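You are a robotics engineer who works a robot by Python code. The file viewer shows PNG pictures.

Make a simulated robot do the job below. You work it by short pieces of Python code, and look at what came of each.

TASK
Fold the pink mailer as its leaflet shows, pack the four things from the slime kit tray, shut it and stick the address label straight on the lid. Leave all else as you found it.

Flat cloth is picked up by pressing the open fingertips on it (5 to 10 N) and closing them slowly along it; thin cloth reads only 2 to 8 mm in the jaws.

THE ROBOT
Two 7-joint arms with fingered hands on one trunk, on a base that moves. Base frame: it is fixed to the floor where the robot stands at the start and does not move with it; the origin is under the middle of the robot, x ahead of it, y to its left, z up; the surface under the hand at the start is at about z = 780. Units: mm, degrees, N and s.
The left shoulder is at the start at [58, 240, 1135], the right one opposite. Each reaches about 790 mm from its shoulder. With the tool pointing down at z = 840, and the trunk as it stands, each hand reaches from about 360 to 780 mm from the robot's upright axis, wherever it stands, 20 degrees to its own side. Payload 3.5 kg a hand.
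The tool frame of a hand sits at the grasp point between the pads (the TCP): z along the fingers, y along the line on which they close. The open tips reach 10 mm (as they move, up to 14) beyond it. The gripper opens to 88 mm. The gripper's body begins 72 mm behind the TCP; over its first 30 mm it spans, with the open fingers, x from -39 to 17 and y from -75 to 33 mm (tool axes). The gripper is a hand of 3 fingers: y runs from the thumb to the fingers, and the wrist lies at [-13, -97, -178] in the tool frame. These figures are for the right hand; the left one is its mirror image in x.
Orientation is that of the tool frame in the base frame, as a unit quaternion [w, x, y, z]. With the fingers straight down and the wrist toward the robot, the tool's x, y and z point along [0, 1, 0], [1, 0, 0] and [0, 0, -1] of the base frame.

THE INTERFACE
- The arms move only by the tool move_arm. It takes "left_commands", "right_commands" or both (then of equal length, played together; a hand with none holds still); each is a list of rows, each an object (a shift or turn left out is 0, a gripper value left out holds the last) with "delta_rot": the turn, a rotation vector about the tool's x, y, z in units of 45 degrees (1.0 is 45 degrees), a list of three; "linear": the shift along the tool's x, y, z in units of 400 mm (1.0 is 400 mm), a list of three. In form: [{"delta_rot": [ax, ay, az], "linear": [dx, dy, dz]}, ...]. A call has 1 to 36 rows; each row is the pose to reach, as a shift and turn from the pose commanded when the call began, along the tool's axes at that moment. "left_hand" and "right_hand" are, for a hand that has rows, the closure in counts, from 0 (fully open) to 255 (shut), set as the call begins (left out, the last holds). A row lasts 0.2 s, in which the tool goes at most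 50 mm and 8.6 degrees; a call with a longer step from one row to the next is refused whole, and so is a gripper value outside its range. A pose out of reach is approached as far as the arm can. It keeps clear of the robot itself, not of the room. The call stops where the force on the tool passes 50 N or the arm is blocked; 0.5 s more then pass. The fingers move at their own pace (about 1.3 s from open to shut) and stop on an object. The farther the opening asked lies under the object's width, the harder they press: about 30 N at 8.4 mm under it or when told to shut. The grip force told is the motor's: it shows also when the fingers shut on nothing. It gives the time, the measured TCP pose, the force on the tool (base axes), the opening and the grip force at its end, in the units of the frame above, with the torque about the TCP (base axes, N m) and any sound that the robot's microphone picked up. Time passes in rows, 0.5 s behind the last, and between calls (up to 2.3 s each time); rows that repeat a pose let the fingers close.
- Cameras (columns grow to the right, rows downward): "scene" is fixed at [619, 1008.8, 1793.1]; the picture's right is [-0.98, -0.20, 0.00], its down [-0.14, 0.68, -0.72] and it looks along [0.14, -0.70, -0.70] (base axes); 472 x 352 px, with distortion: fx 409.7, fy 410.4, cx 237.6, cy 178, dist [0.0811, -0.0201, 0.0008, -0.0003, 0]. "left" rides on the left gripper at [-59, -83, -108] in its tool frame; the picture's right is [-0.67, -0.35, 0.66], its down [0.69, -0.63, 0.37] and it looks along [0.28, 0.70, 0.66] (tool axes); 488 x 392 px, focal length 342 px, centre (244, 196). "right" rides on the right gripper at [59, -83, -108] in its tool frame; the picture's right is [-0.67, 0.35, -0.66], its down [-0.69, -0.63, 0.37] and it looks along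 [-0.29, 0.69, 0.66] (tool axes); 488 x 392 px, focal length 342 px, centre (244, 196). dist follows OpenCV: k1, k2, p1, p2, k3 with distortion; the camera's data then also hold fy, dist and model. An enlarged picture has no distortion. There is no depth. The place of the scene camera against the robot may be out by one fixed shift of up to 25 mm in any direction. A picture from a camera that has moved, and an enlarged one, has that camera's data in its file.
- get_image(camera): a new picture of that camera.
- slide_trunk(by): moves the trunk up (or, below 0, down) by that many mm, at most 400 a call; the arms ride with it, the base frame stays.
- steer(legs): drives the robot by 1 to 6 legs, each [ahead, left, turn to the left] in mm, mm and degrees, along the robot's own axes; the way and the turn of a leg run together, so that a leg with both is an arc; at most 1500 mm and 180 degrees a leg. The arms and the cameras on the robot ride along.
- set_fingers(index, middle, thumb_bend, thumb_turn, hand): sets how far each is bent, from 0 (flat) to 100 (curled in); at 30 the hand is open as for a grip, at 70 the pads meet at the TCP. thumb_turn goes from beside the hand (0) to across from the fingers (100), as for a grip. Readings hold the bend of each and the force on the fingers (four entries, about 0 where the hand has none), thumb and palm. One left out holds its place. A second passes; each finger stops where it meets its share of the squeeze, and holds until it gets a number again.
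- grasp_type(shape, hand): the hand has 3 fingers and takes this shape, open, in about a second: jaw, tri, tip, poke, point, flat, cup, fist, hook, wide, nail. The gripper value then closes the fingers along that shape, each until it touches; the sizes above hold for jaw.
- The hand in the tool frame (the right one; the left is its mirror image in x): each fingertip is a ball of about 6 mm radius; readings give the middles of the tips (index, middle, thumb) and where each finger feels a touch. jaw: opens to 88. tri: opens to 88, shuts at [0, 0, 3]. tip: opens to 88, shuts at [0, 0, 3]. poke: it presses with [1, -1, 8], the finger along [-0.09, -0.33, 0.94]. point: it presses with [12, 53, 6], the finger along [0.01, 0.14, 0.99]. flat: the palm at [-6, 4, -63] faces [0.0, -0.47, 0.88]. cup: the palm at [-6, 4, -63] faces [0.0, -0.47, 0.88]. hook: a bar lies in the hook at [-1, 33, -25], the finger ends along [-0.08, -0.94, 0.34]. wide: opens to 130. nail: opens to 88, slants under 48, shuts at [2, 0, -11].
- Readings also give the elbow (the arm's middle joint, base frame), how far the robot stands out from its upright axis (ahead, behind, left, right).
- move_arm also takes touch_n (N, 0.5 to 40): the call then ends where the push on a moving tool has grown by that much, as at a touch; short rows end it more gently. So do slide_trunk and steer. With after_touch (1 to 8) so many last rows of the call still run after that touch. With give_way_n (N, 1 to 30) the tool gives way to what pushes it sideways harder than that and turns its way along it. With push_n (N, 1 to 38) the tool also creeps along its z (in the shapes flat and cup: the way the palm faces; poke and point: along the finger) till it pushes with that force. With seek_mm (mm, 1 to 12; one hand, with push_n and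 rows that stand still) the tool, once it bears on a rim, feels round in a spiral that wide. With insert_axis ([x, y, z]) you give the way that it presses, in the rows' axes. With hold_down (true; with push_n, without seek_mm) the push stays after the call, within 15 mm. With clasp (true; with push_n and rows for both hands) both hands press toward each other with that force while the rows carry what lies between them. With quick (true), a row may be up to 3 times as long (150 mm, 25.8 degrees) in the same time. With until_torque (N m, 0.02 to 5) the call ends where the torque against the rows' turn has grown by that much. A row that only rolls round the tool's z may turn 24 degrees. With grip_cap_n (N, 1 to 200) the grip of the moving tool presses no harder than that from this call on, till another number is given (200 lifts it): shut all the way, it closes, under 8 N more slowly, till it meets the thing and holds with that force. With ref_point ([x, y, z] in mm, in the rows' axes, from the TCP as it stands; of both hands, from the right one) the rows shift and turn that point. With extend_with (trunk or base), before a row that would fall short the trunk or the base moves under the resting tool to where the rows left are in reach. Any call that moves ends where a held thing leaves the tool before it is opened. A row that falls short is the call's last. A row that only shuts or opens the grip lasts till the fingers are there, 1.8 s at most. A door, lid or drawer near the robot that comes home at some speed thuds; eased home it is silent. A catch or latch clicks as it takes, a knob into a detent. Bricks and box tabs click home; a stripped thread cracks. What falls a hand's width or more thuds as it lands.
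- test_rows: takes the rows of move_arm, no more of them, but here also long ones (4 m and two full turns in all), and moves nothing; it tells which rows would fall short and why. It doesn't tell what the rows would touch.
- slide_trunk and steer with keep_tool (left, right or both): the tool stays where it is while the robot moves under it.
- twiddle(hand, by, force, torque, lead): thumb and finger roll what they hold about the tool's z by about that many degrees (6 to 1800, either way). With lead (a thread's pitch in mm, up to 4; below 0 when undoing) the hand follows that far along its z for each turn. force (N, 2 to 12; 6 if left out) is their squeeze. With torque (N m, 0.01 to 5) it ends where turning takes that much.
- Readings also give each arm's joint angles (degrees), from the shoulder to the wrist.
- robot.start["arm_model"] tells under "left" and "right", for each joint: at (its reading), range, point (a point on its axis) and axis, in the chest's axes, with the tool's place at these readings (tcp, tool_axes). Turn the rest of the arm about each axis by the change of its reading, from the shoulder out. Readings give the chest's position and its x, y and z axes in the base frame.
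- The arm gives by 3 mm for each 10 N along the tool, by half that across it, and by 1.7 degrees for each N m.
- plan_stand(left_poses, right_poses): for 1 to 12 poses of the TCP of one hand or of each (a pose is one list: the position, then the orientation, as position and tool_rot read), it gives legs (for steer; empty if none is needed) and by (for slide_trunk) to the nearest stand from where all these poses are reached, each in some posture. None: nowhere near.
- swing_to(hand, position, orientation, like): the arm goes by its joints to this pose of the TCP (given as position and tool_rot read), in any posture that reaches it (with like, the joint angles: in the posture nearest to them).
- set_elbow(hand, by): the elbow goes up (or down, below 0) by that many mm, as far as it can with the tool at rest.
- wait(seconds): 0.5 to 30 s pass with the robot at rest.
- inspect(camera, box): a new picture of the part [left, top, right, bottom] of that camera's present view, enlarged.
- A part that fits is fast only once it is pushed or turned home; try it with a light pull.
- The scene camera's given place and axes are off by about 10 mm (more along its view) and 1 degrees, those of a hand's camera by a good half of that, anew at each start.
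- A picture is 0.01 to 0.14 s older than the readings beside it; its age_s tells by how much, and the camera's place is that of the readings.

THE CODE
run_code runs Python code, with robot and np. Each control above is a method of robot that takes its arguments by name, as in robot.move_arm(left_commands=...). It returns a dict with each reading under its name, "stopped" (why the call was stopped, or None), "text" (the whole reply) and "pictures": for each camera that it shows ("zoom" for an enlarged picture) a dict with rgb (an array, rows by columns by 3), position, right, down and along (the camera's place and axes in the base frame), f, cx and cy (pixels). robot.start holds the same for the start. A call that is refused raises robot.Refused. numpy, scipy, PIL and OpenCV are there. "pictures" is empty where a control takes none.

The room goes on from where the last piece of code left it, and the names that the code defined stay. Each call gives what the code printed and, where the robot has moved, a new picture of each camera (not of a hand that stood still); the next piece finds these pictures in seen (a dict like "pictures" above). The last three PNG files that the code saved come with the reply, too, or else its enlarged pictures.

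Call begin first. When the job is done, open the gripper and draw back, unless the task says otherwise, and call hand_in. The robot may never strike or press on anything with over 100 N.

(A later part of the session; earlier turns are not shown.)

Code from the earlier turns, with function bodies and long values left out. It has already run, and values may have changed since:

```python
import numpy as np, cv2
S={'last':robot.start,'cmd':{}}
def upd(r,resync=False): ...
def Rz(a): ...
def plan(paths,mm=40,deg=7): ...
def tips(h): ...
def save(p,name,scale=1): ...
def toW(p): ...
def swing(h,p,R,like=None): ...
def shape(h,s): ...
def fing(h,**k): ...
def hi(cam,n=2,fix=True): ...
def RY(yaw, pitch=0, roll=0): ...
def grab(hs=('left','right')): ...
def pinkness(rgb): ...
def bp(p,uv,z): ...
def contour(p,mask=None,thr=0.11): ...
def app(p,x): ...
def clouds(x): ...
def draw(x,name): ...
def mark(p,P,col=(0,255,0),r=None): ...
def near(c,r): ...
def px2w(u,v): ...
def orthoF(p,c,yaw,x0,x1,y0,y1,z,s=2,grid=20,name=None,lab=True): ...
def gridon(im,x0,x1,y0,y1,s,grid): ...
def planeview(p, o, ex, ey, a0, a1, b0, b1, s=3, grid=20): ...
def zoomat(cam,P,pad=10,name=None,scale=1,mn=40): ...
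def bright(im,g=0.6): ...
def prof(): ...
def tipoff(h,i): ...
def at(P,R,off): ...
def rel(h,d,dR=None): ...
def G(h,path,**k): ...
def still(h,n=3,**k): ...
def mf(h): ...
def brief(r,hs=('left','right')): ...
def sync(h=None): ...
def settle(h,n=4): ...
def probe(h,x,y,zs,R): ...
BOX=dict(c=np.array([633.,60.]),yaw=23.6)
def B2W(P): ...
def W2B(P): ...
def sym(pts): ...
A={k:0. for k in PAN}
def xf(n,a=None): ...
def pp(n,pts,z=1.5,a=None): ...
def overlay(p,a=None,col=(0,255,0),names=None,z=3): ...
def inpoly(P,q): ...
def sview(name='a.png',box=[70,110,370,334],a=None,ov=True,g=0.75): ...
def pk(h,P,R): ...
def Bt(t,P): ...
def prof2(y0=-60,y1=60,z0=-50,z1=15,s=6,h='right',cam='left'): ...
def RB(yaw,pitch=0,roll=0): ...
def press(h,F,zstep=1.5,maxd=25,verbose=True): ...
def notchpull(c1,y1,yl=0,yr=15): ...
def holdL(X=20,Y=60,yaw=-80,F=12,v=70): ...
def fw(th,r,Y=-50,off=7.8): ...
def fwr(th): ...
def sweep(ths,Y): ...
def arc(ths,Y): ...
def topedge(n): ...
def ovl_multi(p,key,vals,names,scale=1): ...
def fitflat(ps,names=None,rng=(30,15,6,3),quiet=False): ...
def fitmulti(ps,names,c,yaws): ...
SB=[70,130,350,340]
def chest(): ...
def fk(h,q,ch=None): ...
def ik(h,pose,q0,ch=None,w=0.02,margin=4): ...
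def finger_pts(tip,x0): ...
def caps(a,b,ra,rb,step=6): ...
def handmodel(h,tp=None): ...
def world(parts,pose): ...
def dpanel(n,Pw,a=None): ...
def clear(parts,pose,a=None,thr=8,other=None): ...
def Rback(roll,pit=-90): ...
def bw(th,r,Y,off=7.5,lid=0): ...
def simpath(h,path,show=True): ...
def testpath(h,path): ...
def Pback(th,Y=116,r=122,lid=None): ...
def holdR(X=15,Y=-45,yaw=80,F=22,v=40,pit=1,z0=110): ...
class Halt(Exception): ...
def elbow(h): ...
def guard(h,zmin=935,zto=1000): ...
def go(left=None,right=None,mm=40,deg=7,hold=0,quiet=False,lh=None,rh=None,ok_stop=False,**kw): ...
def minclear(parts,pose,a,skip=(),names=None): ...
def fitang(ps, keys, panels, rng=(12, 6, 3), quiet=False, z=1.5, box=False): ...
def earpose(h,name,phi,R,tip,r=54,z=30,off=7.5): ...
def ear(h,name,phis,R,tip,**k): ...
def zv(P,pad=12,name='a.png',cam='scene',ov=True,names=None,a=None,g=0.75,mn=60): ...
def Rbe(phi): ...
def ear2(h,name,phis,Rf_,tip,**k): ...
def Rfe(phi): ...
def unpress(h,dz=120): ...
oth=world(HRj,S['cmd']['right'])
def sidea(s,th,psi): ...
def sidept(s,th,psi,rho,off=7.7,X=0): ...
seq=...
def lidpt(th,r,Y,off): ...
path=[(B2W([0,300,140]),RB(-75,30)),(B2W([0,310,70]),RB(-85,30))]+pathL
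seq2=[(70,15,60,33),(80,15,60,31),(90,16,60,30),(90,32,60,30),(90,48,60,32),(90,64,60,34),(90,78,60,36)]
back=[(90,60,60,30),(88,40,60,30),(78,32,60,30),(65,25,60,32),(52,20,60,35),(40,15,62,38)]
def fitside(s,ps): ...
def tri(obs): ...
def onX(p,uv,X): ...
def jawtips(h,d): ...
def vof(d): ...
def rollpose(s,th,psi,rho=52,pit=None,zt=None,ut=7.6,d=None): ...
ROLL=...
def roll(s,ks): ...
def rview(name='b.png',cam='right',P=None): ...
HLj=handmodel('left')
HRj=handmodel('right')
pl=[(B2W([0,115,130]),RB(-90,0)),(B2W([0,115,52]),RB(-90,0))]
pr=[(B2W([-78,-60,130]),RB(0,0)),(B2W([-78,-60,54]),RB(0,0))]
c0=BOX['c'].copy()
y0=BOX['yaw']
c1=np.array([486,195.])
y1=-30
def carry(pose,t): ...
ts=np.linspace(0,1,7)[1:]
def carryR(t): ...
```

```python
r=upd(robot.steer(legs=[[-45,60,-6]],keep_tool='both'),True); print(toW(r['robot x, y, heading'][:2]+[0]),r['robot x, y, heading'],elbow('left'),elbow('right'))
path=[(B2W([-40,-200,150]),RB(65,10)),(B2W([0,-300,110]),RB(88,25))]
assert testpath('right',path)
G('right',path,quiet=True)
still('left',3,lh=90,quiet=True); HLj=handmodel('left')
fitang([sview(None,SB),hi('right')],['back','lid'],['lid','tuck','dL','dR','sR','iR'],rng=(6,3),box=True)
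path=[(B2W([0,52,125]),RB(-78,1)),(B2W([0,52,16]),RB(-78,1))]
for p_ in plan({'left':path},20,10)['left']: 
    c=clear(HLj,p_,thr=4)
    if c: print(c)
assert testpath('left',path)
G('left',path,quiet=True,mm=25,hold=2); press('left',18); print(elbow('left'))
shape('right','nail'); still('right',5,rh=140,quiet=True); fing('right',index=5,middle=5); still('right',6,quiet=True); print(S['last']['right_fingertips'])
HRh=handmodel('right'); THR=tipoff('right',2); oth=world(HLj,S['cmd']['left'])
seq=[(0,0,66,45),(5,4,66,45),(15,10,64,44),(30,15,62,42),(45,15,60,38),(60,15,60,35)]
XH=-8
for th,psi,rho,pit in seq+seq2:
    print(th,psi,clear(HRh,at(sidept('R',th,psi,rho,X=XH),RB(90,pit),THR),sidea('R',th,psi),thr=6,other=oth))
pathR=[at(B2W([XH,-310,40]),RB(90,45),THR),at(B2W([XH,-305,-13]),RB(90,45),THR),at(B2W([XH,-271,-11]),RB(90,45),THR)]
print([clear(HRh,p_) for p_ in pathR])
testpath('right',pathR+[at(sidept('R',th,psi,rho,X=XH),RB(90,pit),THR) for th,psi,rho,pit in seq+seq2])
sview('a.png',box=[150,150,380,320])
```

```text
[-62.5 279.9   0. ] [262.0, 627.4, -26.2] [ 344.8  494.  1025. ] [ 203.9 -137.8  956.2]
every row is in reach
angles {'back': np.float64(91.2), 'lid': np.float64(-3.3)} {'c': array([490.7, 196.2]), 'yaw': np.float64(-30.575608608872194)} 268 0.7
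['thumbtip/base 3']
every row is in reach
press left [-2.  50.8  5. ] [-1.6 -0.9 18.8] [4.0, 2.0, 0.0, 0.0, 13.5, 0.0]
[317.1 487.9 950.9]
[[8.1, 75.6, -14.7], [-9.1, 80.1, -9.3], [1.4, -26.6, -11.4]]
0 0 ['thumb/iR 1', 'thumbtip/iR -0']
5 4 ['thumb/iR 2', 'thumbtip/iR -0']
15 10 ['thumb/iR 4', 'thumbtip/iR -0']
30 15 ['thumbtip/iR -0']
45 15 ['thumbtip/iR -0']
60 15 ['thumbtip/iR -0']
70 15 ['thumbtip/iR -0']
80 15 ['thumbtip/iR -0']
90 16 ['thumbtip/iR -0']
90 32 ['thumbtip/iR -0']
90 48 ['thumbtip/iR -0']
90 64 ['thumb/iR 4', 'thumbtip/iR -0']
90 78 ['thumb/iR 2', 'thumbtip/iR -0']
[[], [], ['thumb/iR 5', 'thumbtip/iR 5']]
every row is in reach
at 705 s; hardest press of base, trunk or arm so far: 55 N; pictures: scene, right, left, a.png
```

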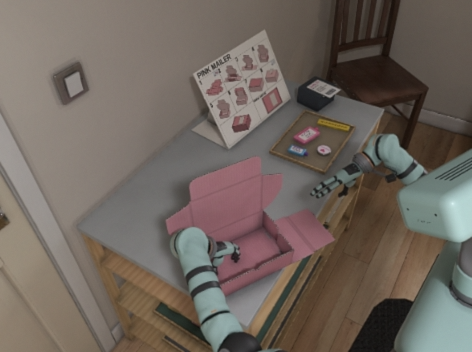

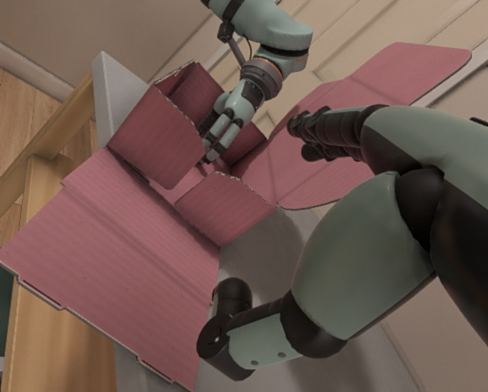

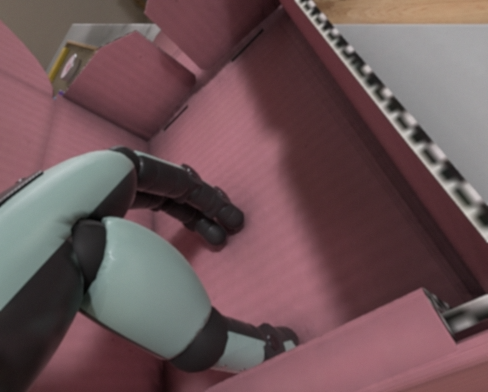

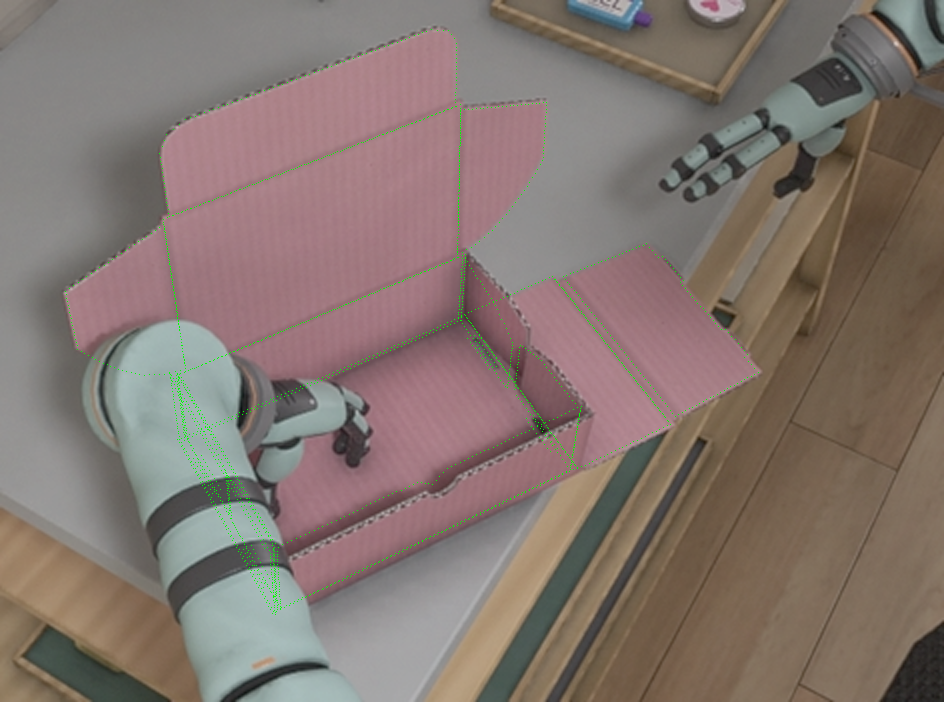

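```python
BOX['c']=np.array([486.5,195.]);BOX['yaw']=-30.3;A['back']=89.5;A['lid']=-2
pR=hi('right');pL=hi('left')
q=dict(pR);q['rgb']=bright(pR['rgb'],0.7); save(overlay(q,z=3),'a.png',1.3)
q=dict(pL);q['rgb']=bright(pL['rgb'],0.7); save(overlay(q,z=3),'b.png',1.3)
sview('c.png',box=[190,190,350,310])
```

```text
at 705 s; hardest press of base, trunk or arm so far: 55 N; pictures: a.png, b.png, c.png
```

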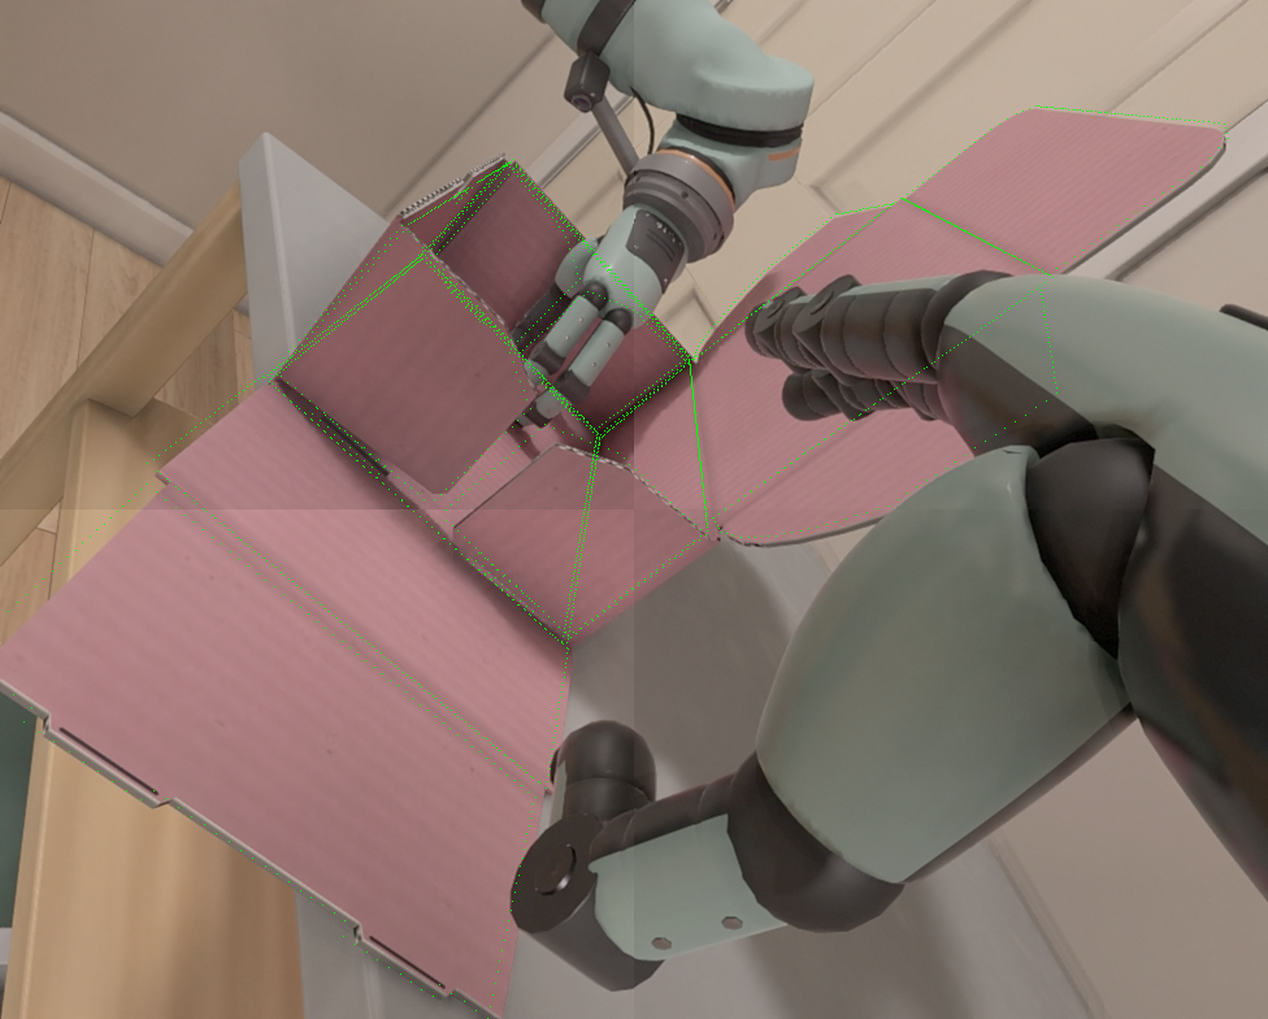

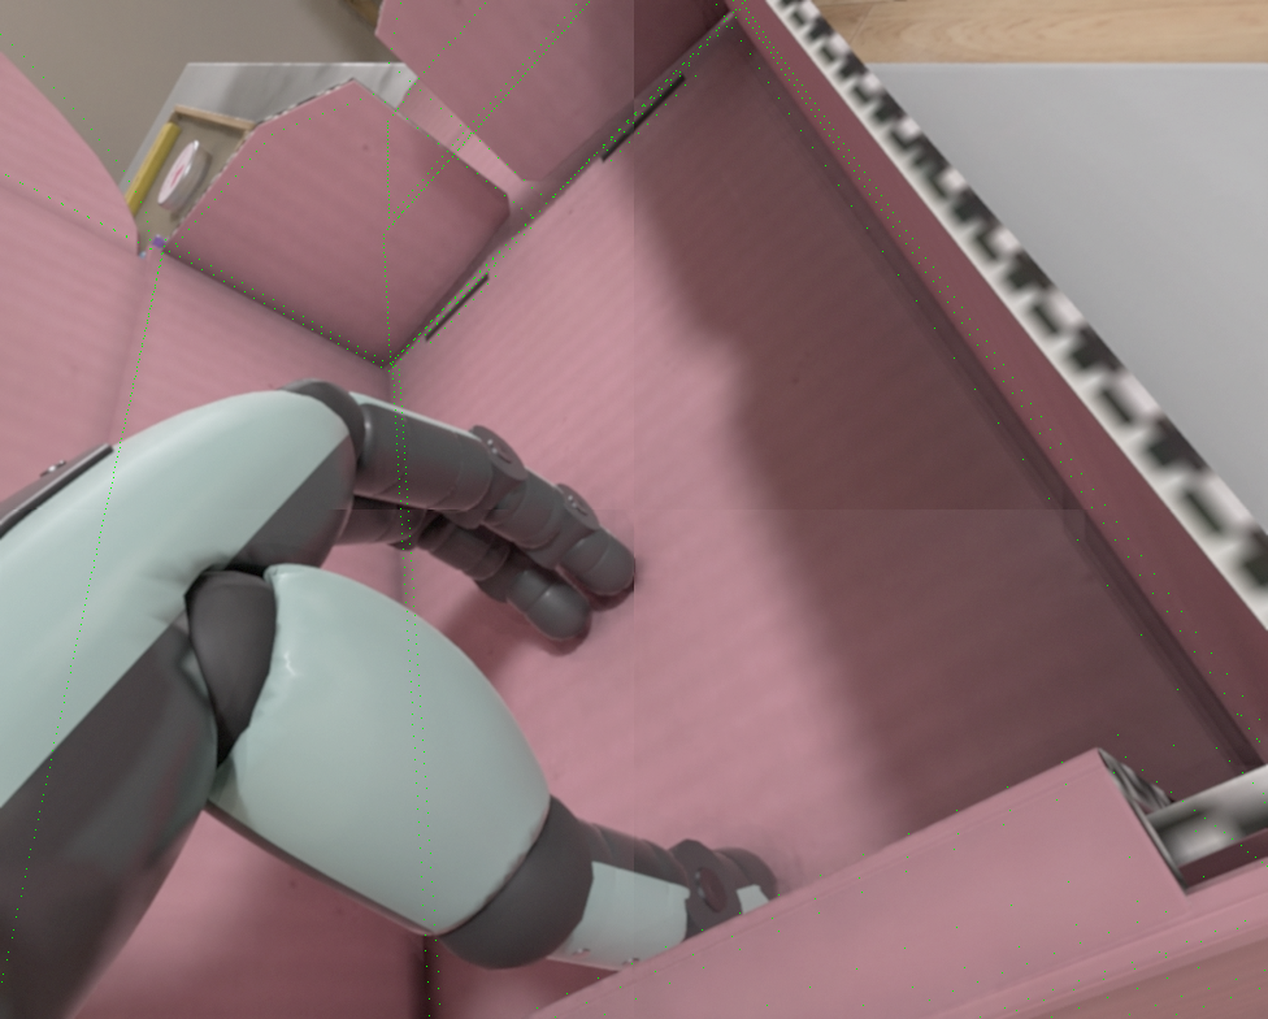

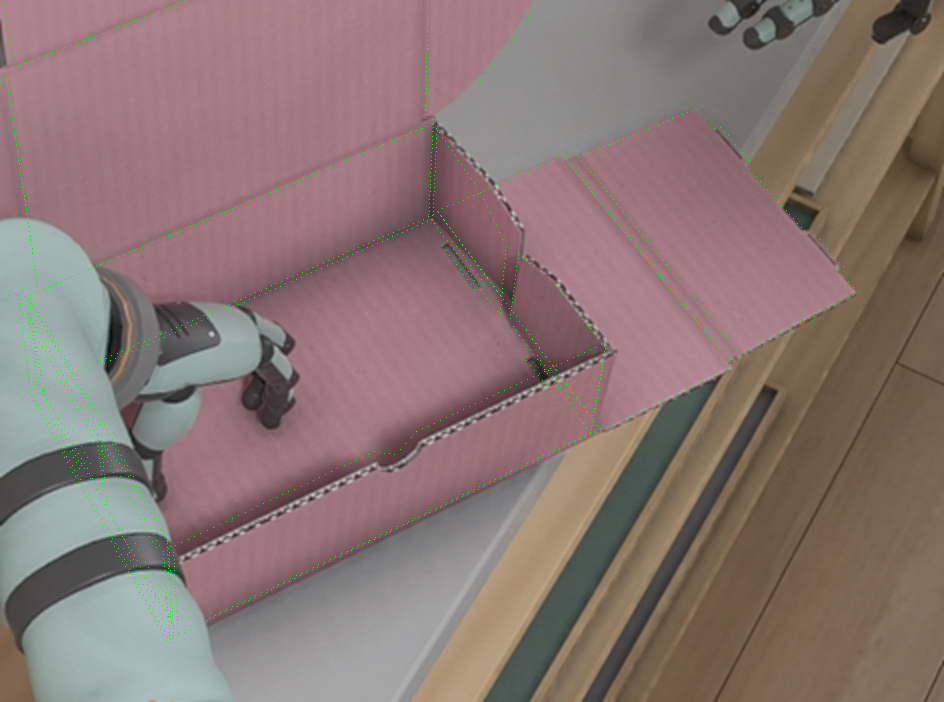

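```python
BOX['c']=np.array([487.2,195.]);BOX['yaw']=-30.2;A['front']=87
pathR=[at(B2W([XH,-310,40]),RB(90,45),THR),at(B2W([XH,-305,-13]),RB(90,45),THR),at(B2W([XH,-271,-11]),RB(90,45),THR)]
G('right',pathR,quiet=True,mm=20); print(elbow('right'))
for th,psi,rho,pit in seq+seq2[:3]:
    r=G('right',at(sidept('R',th,psi,rho,X=XH*max(0,1-th/45)),RB(90,pit),THR),hold=1,mm=9,quiet=True); print(th,psi,r['right_finger forces'],mf('right'),elbow('right'))
    if r['right_finger forces'][4]>3.5: break
A.update(sidea('R',th,psi)); 
RBX=B2W([[-90,-20,0],[90,-20,170],[90,-200,0],[-90,-200,170]])
zv(RBX)
```

```text
[  6.  -79.6 814.1]
0 0 [0.0, 0.0, 0.1, 0.0, 0.1, 0.0] [0.  0.  0.7] [  8.5 -79.7 813. ]
5 4 [0.0, 0.0, 0.0, 0.0, 0.5, 0.0] [ 0.1 -0.1 -0.4] [  4.6 -87.2 814.8]
15 10 [0.0, 0.0, 0.1, 0.0, 0.8, 0.0] [-0.1 -0.1 -0.3] [ 12.1 -94.3 818.7]
30 15 [0.0, 0.1, 0.1, 0.0, 1.0, 0.0] [-0.   0.3 -0.9] [  32.3 -105.4  826.1]
45 15 [0.1, 0.0, 0.0, 0.0, 0.9, 0.1] [-1.  -0.6  0.4] [  62.1 -114.   837.5]
60 15 [0.1, 0.0, 0.0, 0.0, 0.8, 0.0] [-0.5 -1.  -1.3] [  91.1 -116.6  852.6]
70 15 [0.0, 0.0, 0.1, 0.1, 0.8, 0.1] [-0.  -1.4  0.2] [ 113.9 -110.2  856.3]
80 15 [0.0, 0.0, 0.0, 0.1, 0.8, 0.0] [-0.7 -0.5 -0.7] [ 131.4 -105.1  863.2]
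90 16 [0.0, 0.0, 0.1, 0.0, 1.0, 0.0] [-0.  -0.5 -0.5] [150.3 -87.2 865.7]
at 718 s; hardest press of base, trunk or arm so far: 55 N; pictures: scene, right, a.png
```

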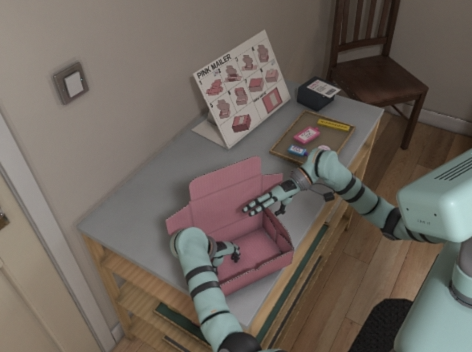

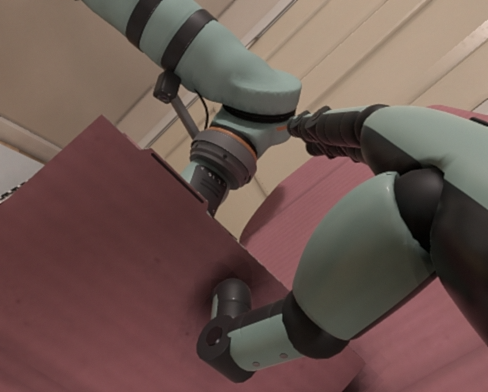

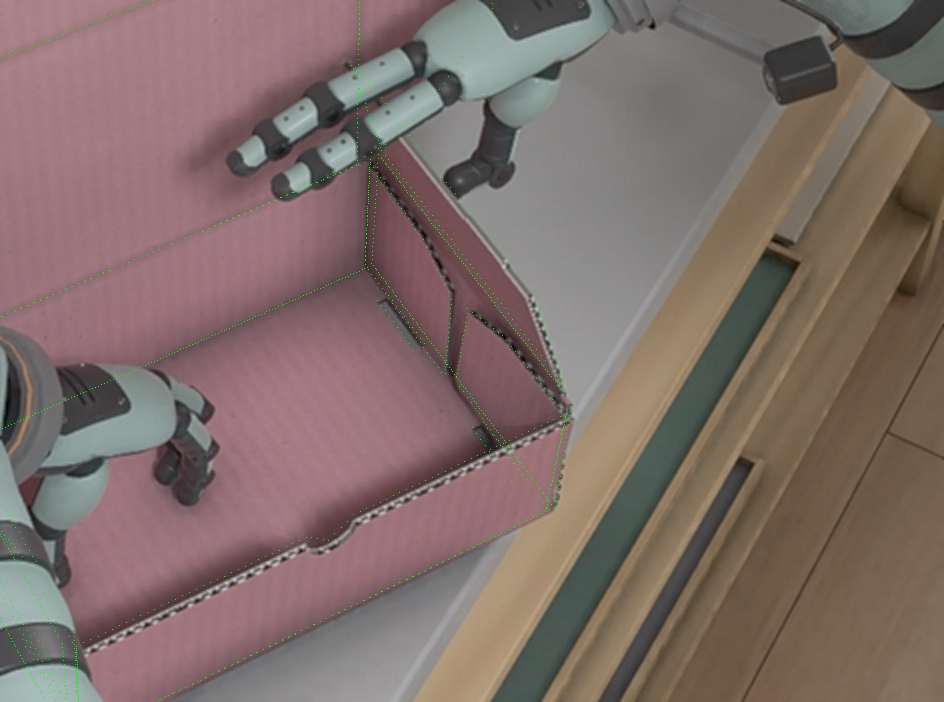

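```python
for th,psi,rho,pit in seq2[3:]:
    r=G('right',at(sidept('R',th,psi,rho),RB(90,min(pit,32)),THR),hold=1,mm=9,quiet=True); print(th,psi,r['right_finger forces'],mf('right'),elbow('right'))
    assert r['right_finger forces'][4]<4
A.update(sidea('R',th,psi)); zv(RBX,name='b.png')
G('right',[at(sidept('R',th,psi,rho),RB(90,pit),THR) for th,psi,rho,pit in back],mm=10,hold=2,quiet=True); print(S['last']['right_finger forces'])
G('right',rel('right',Rz(BOX['yaw'])@[0,-70,10]),quiet=True)
shape('right','jaw'); still('right',4,rh=70,quiet=True); print(S['last']['right_fingertips'])
A.update(sidea('R',71,23)); zv(RBX,pad=20)
for k in ROLL:
    p_,d,pit=rollpose('R',**k); c=[c for c in clear(handmodel('right',jawtips('right',d)),p_,sidea('R',k['th'],k['psi']),thr=2,other=oth) if 'iR' not in c and 'sR' not in c]
    if c: print(k,c)
testpath('right',[rollpose('R',**k)[0] for k in ROLL])
```

```text
90 32 [0.0, 0.0, 0.1, 0.0, 1.6, 0.0] [-1.7 -1.1  0.6] [155.  -76.4 863.9]
90 48 [0.0, 0.0, 0.1, 0.0, 1.9, 0.1] [-1.3 -0.7  0.9] [153.7 -63.3 858.4]
90 64 [0.0, 0.1, 0.0, 0.0, 1.7, 0.0] [-0.8 -2.1  1.2] [153.6 -50.3 854.4]
90 78 [0.1, 0.1, 0.1, 0.0, 1.9, 0.1] [-0.  -0.5  1. ] [151.1 -44.9 846.1]
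[0.0, 0.0, 0.0, 0.0, 0.0, 0.0]
[[4.6, 38.8, 2.7], [-8.3, 37.8, 3.7], [0.2, -39.1, 1.9]]
{'th': 90, 'psi': 180, 'zt': 29} ['middletip/beR 1']
every row is in reach
at 732 s; hardest press of base, trunk or arm so far: 55 N; pictures: scene, right, b.png, a.png
```

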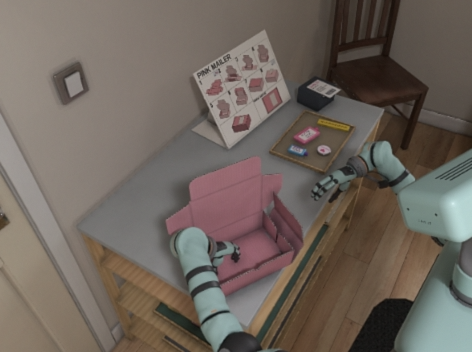

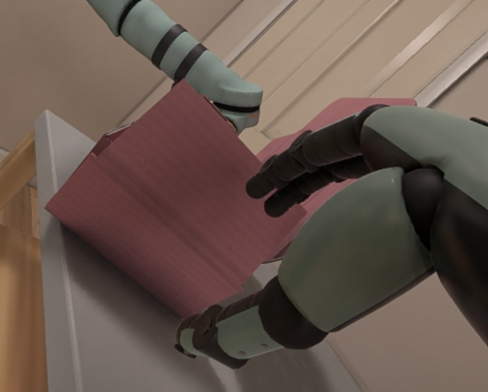

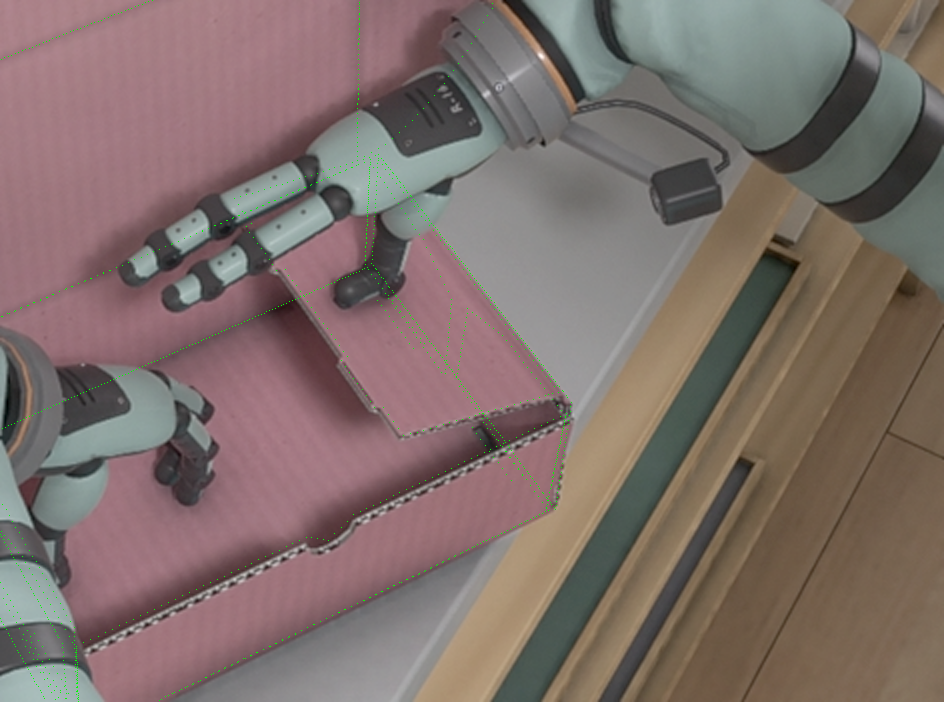

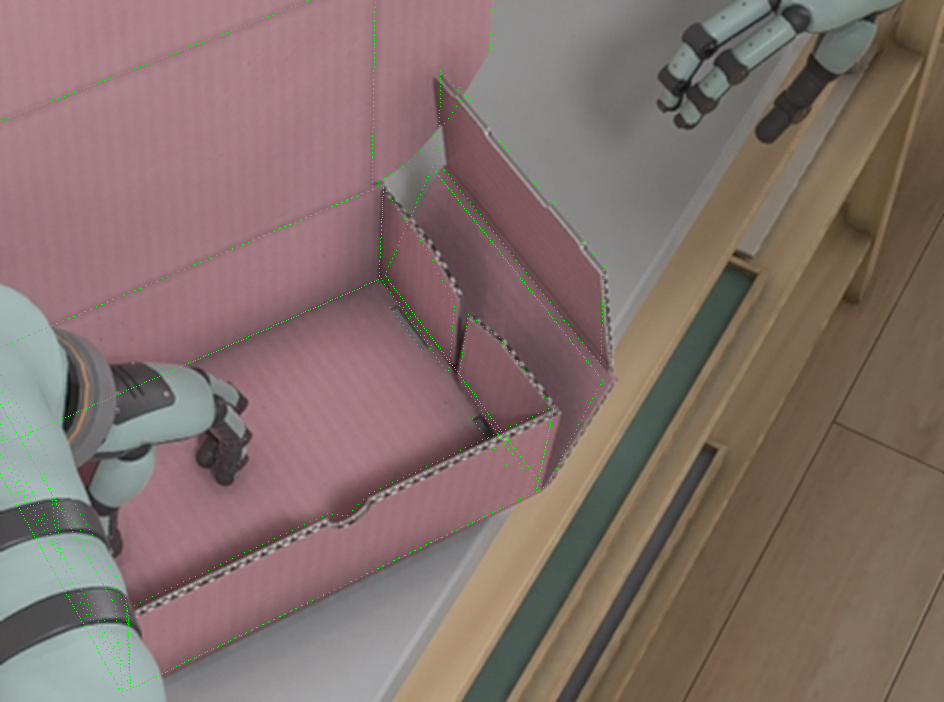

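```python
def roll(s,ks):
    h='left' if s=='L' else 'right'
    for k in ks:
        p_,d,pit=rollpose(s,**k); kw={h[0]+'h':vof(d)}
        r=G(h,p_,mm=5 if k['psi']>85 else 10,deg=4,hold=1,quiet=True,**kw); t=np.array(r[h+'_fingertips'])
        print(k['psi'],r[h+'_finger forces'],mf(h),'d=%.1f/%.1f'%(t[:2,1].mean()-t[2,1],d),r.get('heard'),elbow(h))
        A.update(sidea(s,k['th'],k['psi']))
        if k['psi']<160 and sum(r[h+'_finger forces'][:2])>7: raise Halt('force')
p0=rollpose('R',**ROLL[0])[0]
G('right',(p0[0]+Rz(BOX['yaw'])@[0,-20,0],p0[1]),quiet=True,mm=20)
roll('R',ROLL[:15]); zv(RBX)
rview('b.png','left',B2W([[-75,-100,0],[75,-100,0],[75,-118,80],[-75,-118,80],[0,-80,0]]))
```

```text
15 [0.0, 0.0, 0.0, 0.0, 0.0, 0.0] [-0.1 -0.3 -0.7] d=77.4/76.0 None [ 30.4 -80.2 817. ]
23 [0.2, 0.0, 0.0, 0.1, 0.0, 0.1] [0.2 0.1 0.6] d=77.4/76.0 None [ 55.3 -63.8 812.9]
26 [0.1, 0.3, 0.0, 0.0, 0.1, 0.0] [-0.1 -0.4  0. ] d=77.4/76.0 None [ 67.1 -52.1 815.3]
35 [0.1, 0.5, 0.1, 0.1, 0.0, 0.1] [-0.3 -0.5 -0.5] d=77.4/76.0 None [ 79.3 -39.3 815.4]
50 [0.1, 0.7, 0.0, 0.0, 0.0, 0.1] [-0.3  0.1  0.9] d=77.4/76.0 None [ 85.2 -44.1 816.5]
65 [0.1, 1.1, 0.0, 0.1, 0.0, 0.0] [-0.6  0.4 -0.2] d=77.4/76.0 None [ 98.8 -54.8 824.2]
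78 [0.1, 1.4, 0.0, 0.0, 0.0, 0.1] [-0.6 -1.1  1.3] d=77.1/76.0 None [100.6 -56.8 827.5]
90 [0.1, 1.8, 0.0, 0.0, 0.1, 0.0] [ 0.2 -1.5  1.7] d=77.8/75.9 None [103.8 -56.6 830.3]
105 [0.0, 1.4, 0.0, 0.1, 0.0, 0.1] [-0.9 -0.1  2.1] d=71.9/71.7 None [114.6 -65.4 836.2]
118 [1.3, 1.1, 0.1, 0.0, 2.8, 0.0] [-0.9  0.2  1.9] d=62.0/66.2 None [129.4 -76.2 846.4]
130 [1.2, 1.2, 0.0, 0.1, 1.3, 0.0] [-0.9  0.3  2.9] d=56.7/60.0 None [142.  -80.5 851.9]
141 [1.6, 1.4, 0.0, 0.0, 3.1, 0.1] [-0.3 -0.   3.1] d=49.0/53.2 None [144.1 -85.2 860. ]
151 [1.2, 0.7, 0.0, 0.0, 1.6, 0.1] [-0.6 -1.1  3.7] d=41.3/46.3 None [148.6 -86.7 862.5]
160 [2.7, 1.4, 0.1, 0.0, 5.1, 0.0] [ 0.7 -1.6  5.2] d=31.8/39.4 None [153.3 -88.3 868.7]
168 [10.6, 5.6, 0.0, 0.0, 13.7, 0.1] [2.6 0.3 5.5] d=30.9/32.7 None [156.2 -90.5 870.1]
at 749 s; hardest press of base, trunk or arm so far: 55 N; pictures: scene, right, a.png, b.png
```

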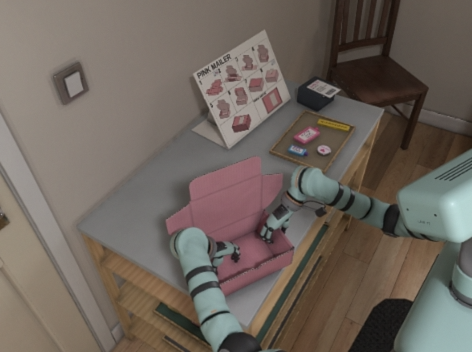

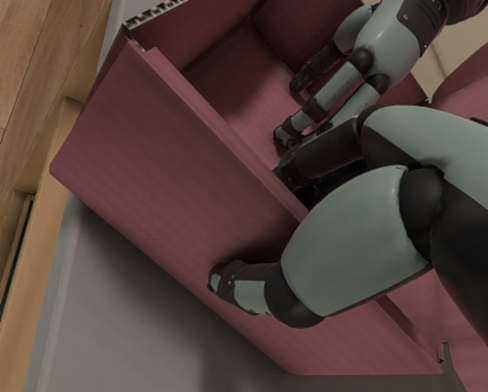

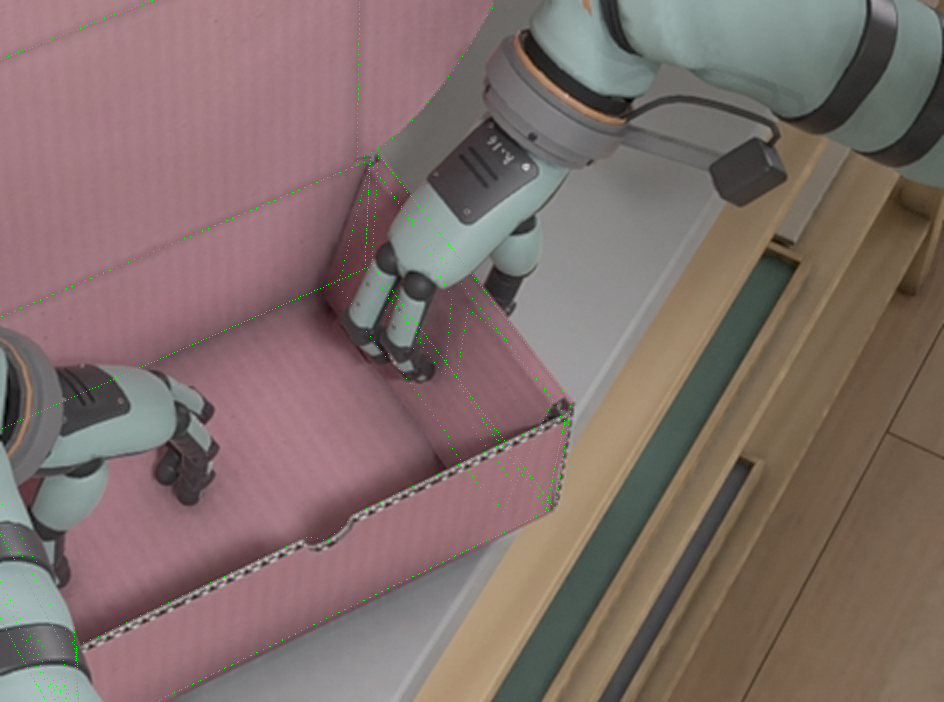

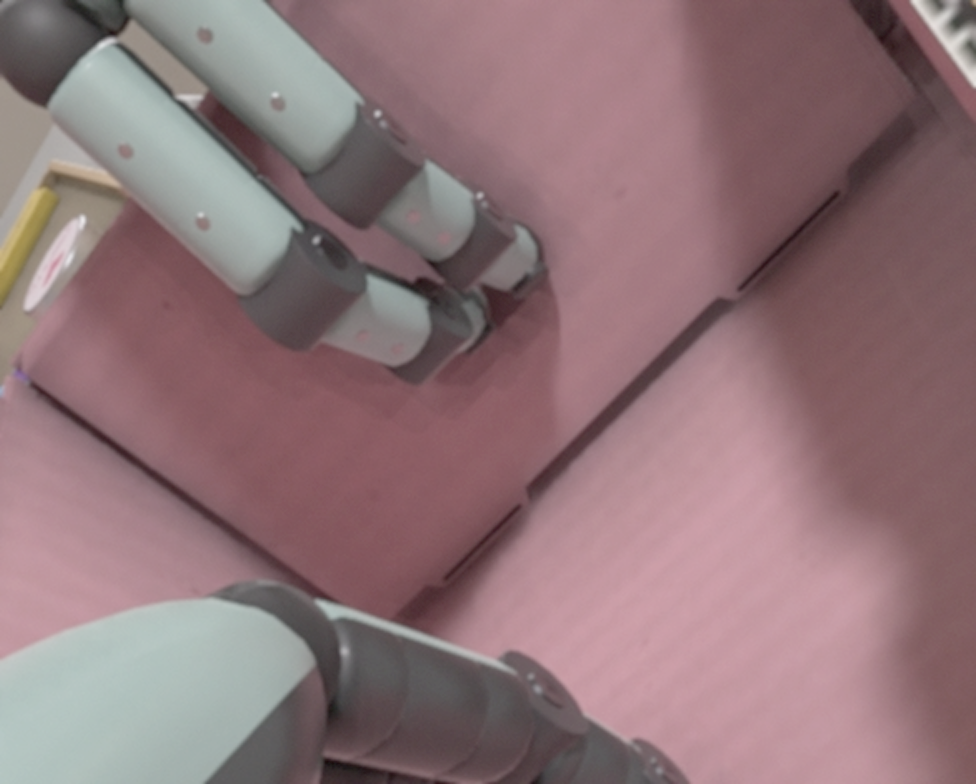

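```python
roll('R',ROLL[15:17])
r=still('right',4,rh=245,quiet=True); print(r['right_gripper_width'],r['right_gripper_force'],r['right_finger forces'],mf('right'),r.get('heard')); print(W2B(tips('right')))
RW=B2W([[-75,-100,0],[75,-100,0],[75,-118,80],[-75,-118,80],[0,-80,0]])
rview('b.png','left',RW)
```

```text
175 [19.4, 12.1, 0.0, 0.0, 23.6, 0.0] [ 3.1  5.2 12.5] d=29.7/26.6 None [154.7 -90.6 873.7]
180 [20.9, 15.0, 0.1, 0.1, 22.5, 0.1] [ 7.   7.9 12.9] d=29.7/22.1 None [158.1 -89.2 870.5]
20.1 30.3 [21.5, 14.5, 0.0, 0.0, 22.8, 0.0] [ 6.4  7.6 13.5] None
[[  -4.1  -94.7   35.5]
 [   8.8  -93.3   36.5]
 [  -0.3 -123.8   37.8]]
at 751 s; hardest press of base, trunk or arm so far: 55 N; pictures: scene, right, b.png
```

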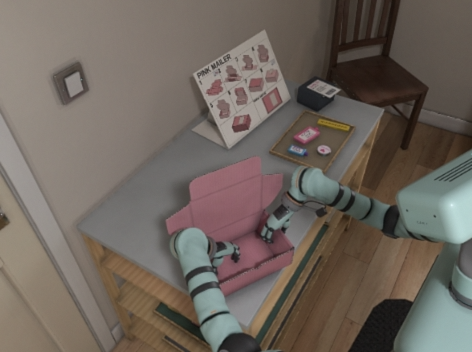

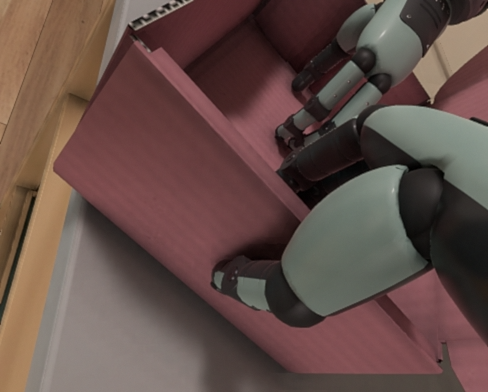

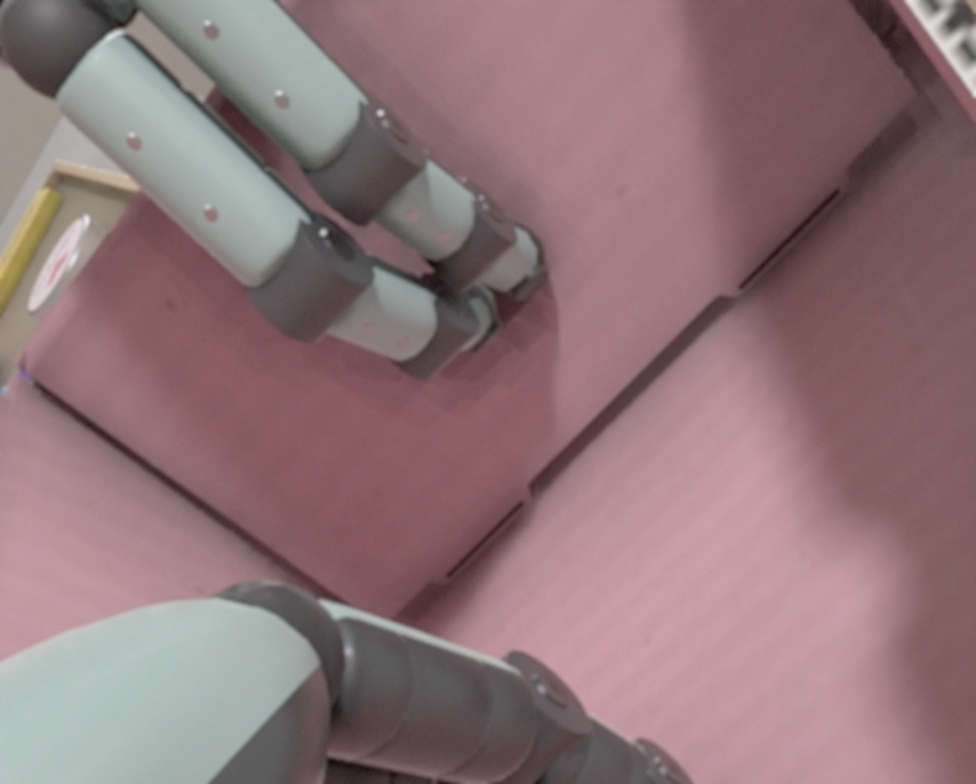

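```python
for i in range(5):
    r=G('right',rel('right',Rz(BOX['yaw'])@[0,0.5 if i<3 else 0,2]),hold=2,quiet=True,ok_stop=True); print(r['right_gripper_width'],r['right_finger forces'],Rz(-BOX['yaw'])@mf('right'),r.get('heard'))
    if r['right_gripper_width']<11.5 or mf('right')[2]<-3: break
rview('b.png','left',RW)
```

```text
20.0 [20.9, 13.1, 0.0, 0.0, 22.8, 0.0] [ 0.6  8.5 11.1] None
19.8 [20.3, 11.9, 0.0, 0.1, 22.4, 0.0] [0.1 7.7 6.8] None
18.2 [17.4, 9.6, 0.0, 0.1, 21.4, 0.0] [-0.6  4.4  1.8] None
17.1 [16.1, 7.9, 0.0, 0.1, 20.5, 0.0] [-0.4  3.5 -0.1] None
10.7 [15.3, 7.5, 0.0, 0.0, 22.0, 0.0] [-0.   0.6  0. ] None
at 756 s; hardest press of base, trunk or arm so far: 55 N; pictures: scene, right, b.png
```

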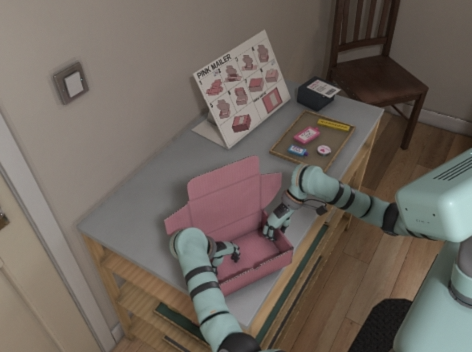

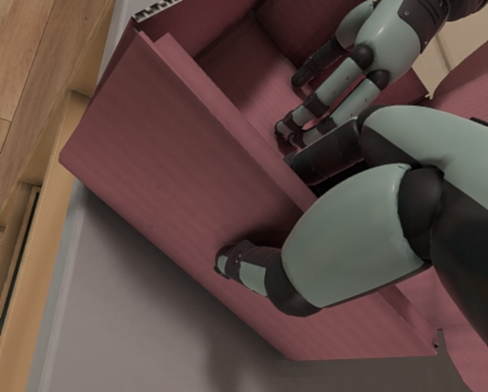

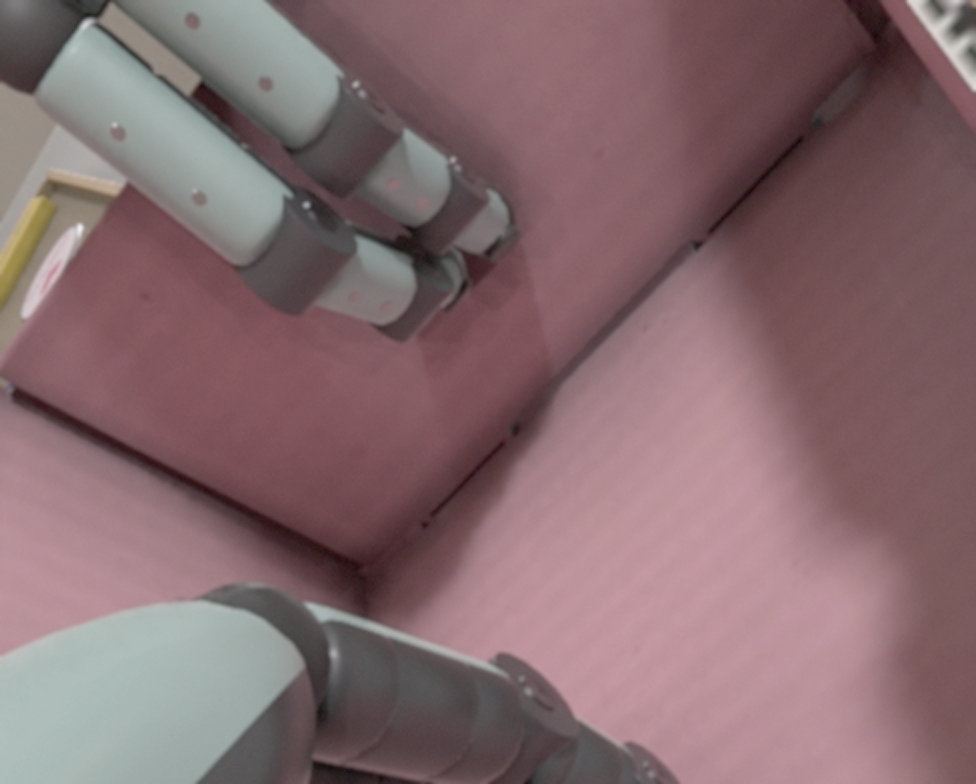

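```python
r=still('right',4,quiet=True); print(r['right_gripper_width'],mf('right'),r.get('heard'))
for i in range(3):
    r=G('right',rel('right',[0,0,-2]),hold=3,quiet=True,ok_stop=True); print(r['right_gripper_width'],r['right_finger forces'],Rz(-BOX['yaw'])@mf('right'),r.get('heard'))
    if mf('right')[2]>7: break
rview('b.png','left',RW)
```

```text
9.7 [-0.3  1.3  0. ] None
9.8 [10.5, 6.7, 0.0, 0.0, 16.1, 0.0] [-0.4  0.4 -0.1] None
9.9 [11.0, 7.5, 0.0, 0.1, 17.0, 0.0] [ 0.5  1.3 -0. ] None
9.5 [12.0, 7.1, 0.1, 0.1, 17.7, 0.0] [0.9 1.2 5.1] None
at 760 s; hardest press of base, trunk or arm so far: 55 N; pictures: scene, b.png
```

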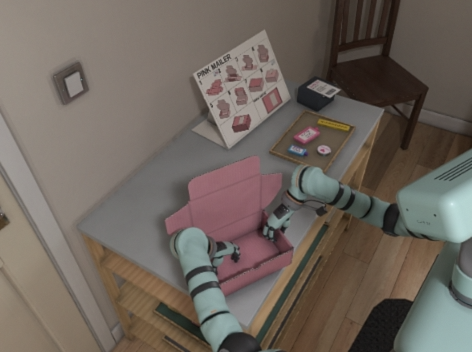

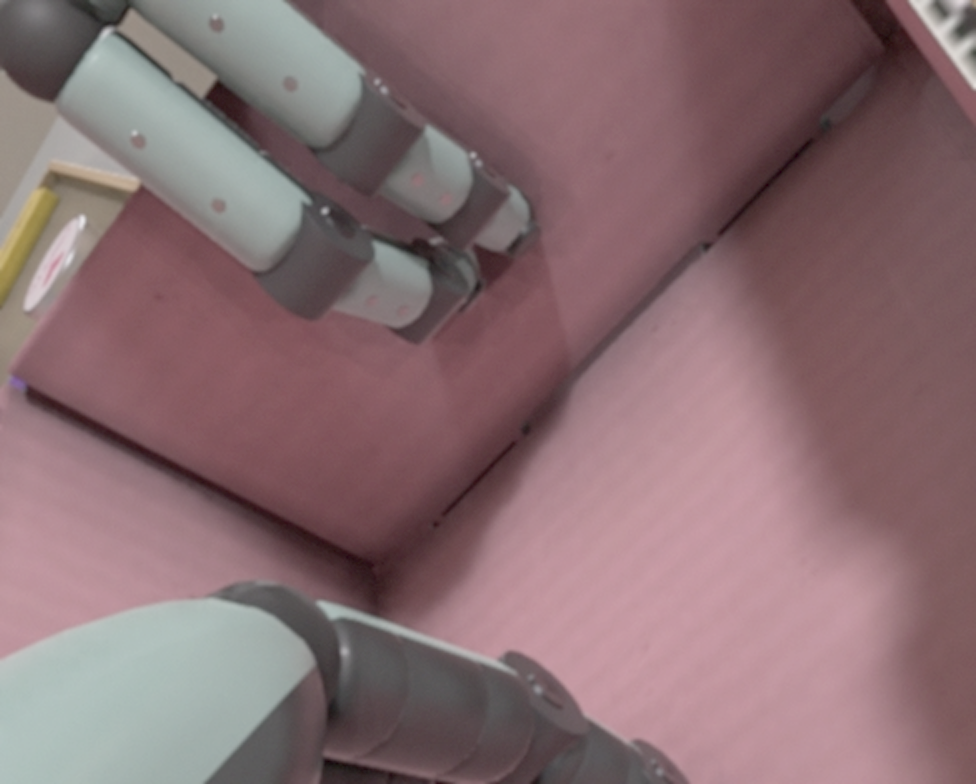

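```python
r=G('right',rel('right',[0,0,-1.5]),hold=5,quiet=True,ok_stop=True,rh=255); print(r['right_gripper_width'],r['right_finger forces'],Rz(-BOX['yaw'])@mf('right'),r.get('heard'))
TABS=B2W([[-60,-108,0],[60,-108,0],[60,-112,14],[-60,-112,14]])
zv(TABS,pad=6,name='a.png',cam='left',ov=False,g=0.6)
for v in (220,205,190):
    r=still('right',2,rh=v,quiet=True); print(r['right_gripper_width'],r['right_finger forces'],r.get('heard'))
    if v==205 and sum(r['right_finger forces'][:2])>1.2: break
zv(TABS,pad=6,name='b.png',cam='left',ov=False,g=0.6)
```

```text
6.8 [16.6, 13.8, 0.1, 0.0, 28.8, 0.0] [-2.1  1.1  7.8] None
12.6 [0.1, 0.0, 0.0, 0.0, 0.4, 0.0] click, click
17.6 [0.0, 0.1, 0.0, 0.1, 0.1, 0.0] None
21.6 [0.1, 0.0, 0.0, 0.0, 0.0, 0.1] None
at 766 s; hardest press of base, trunk or arm so far: 55 N; pictures: scene, right, a.png, b.png
```

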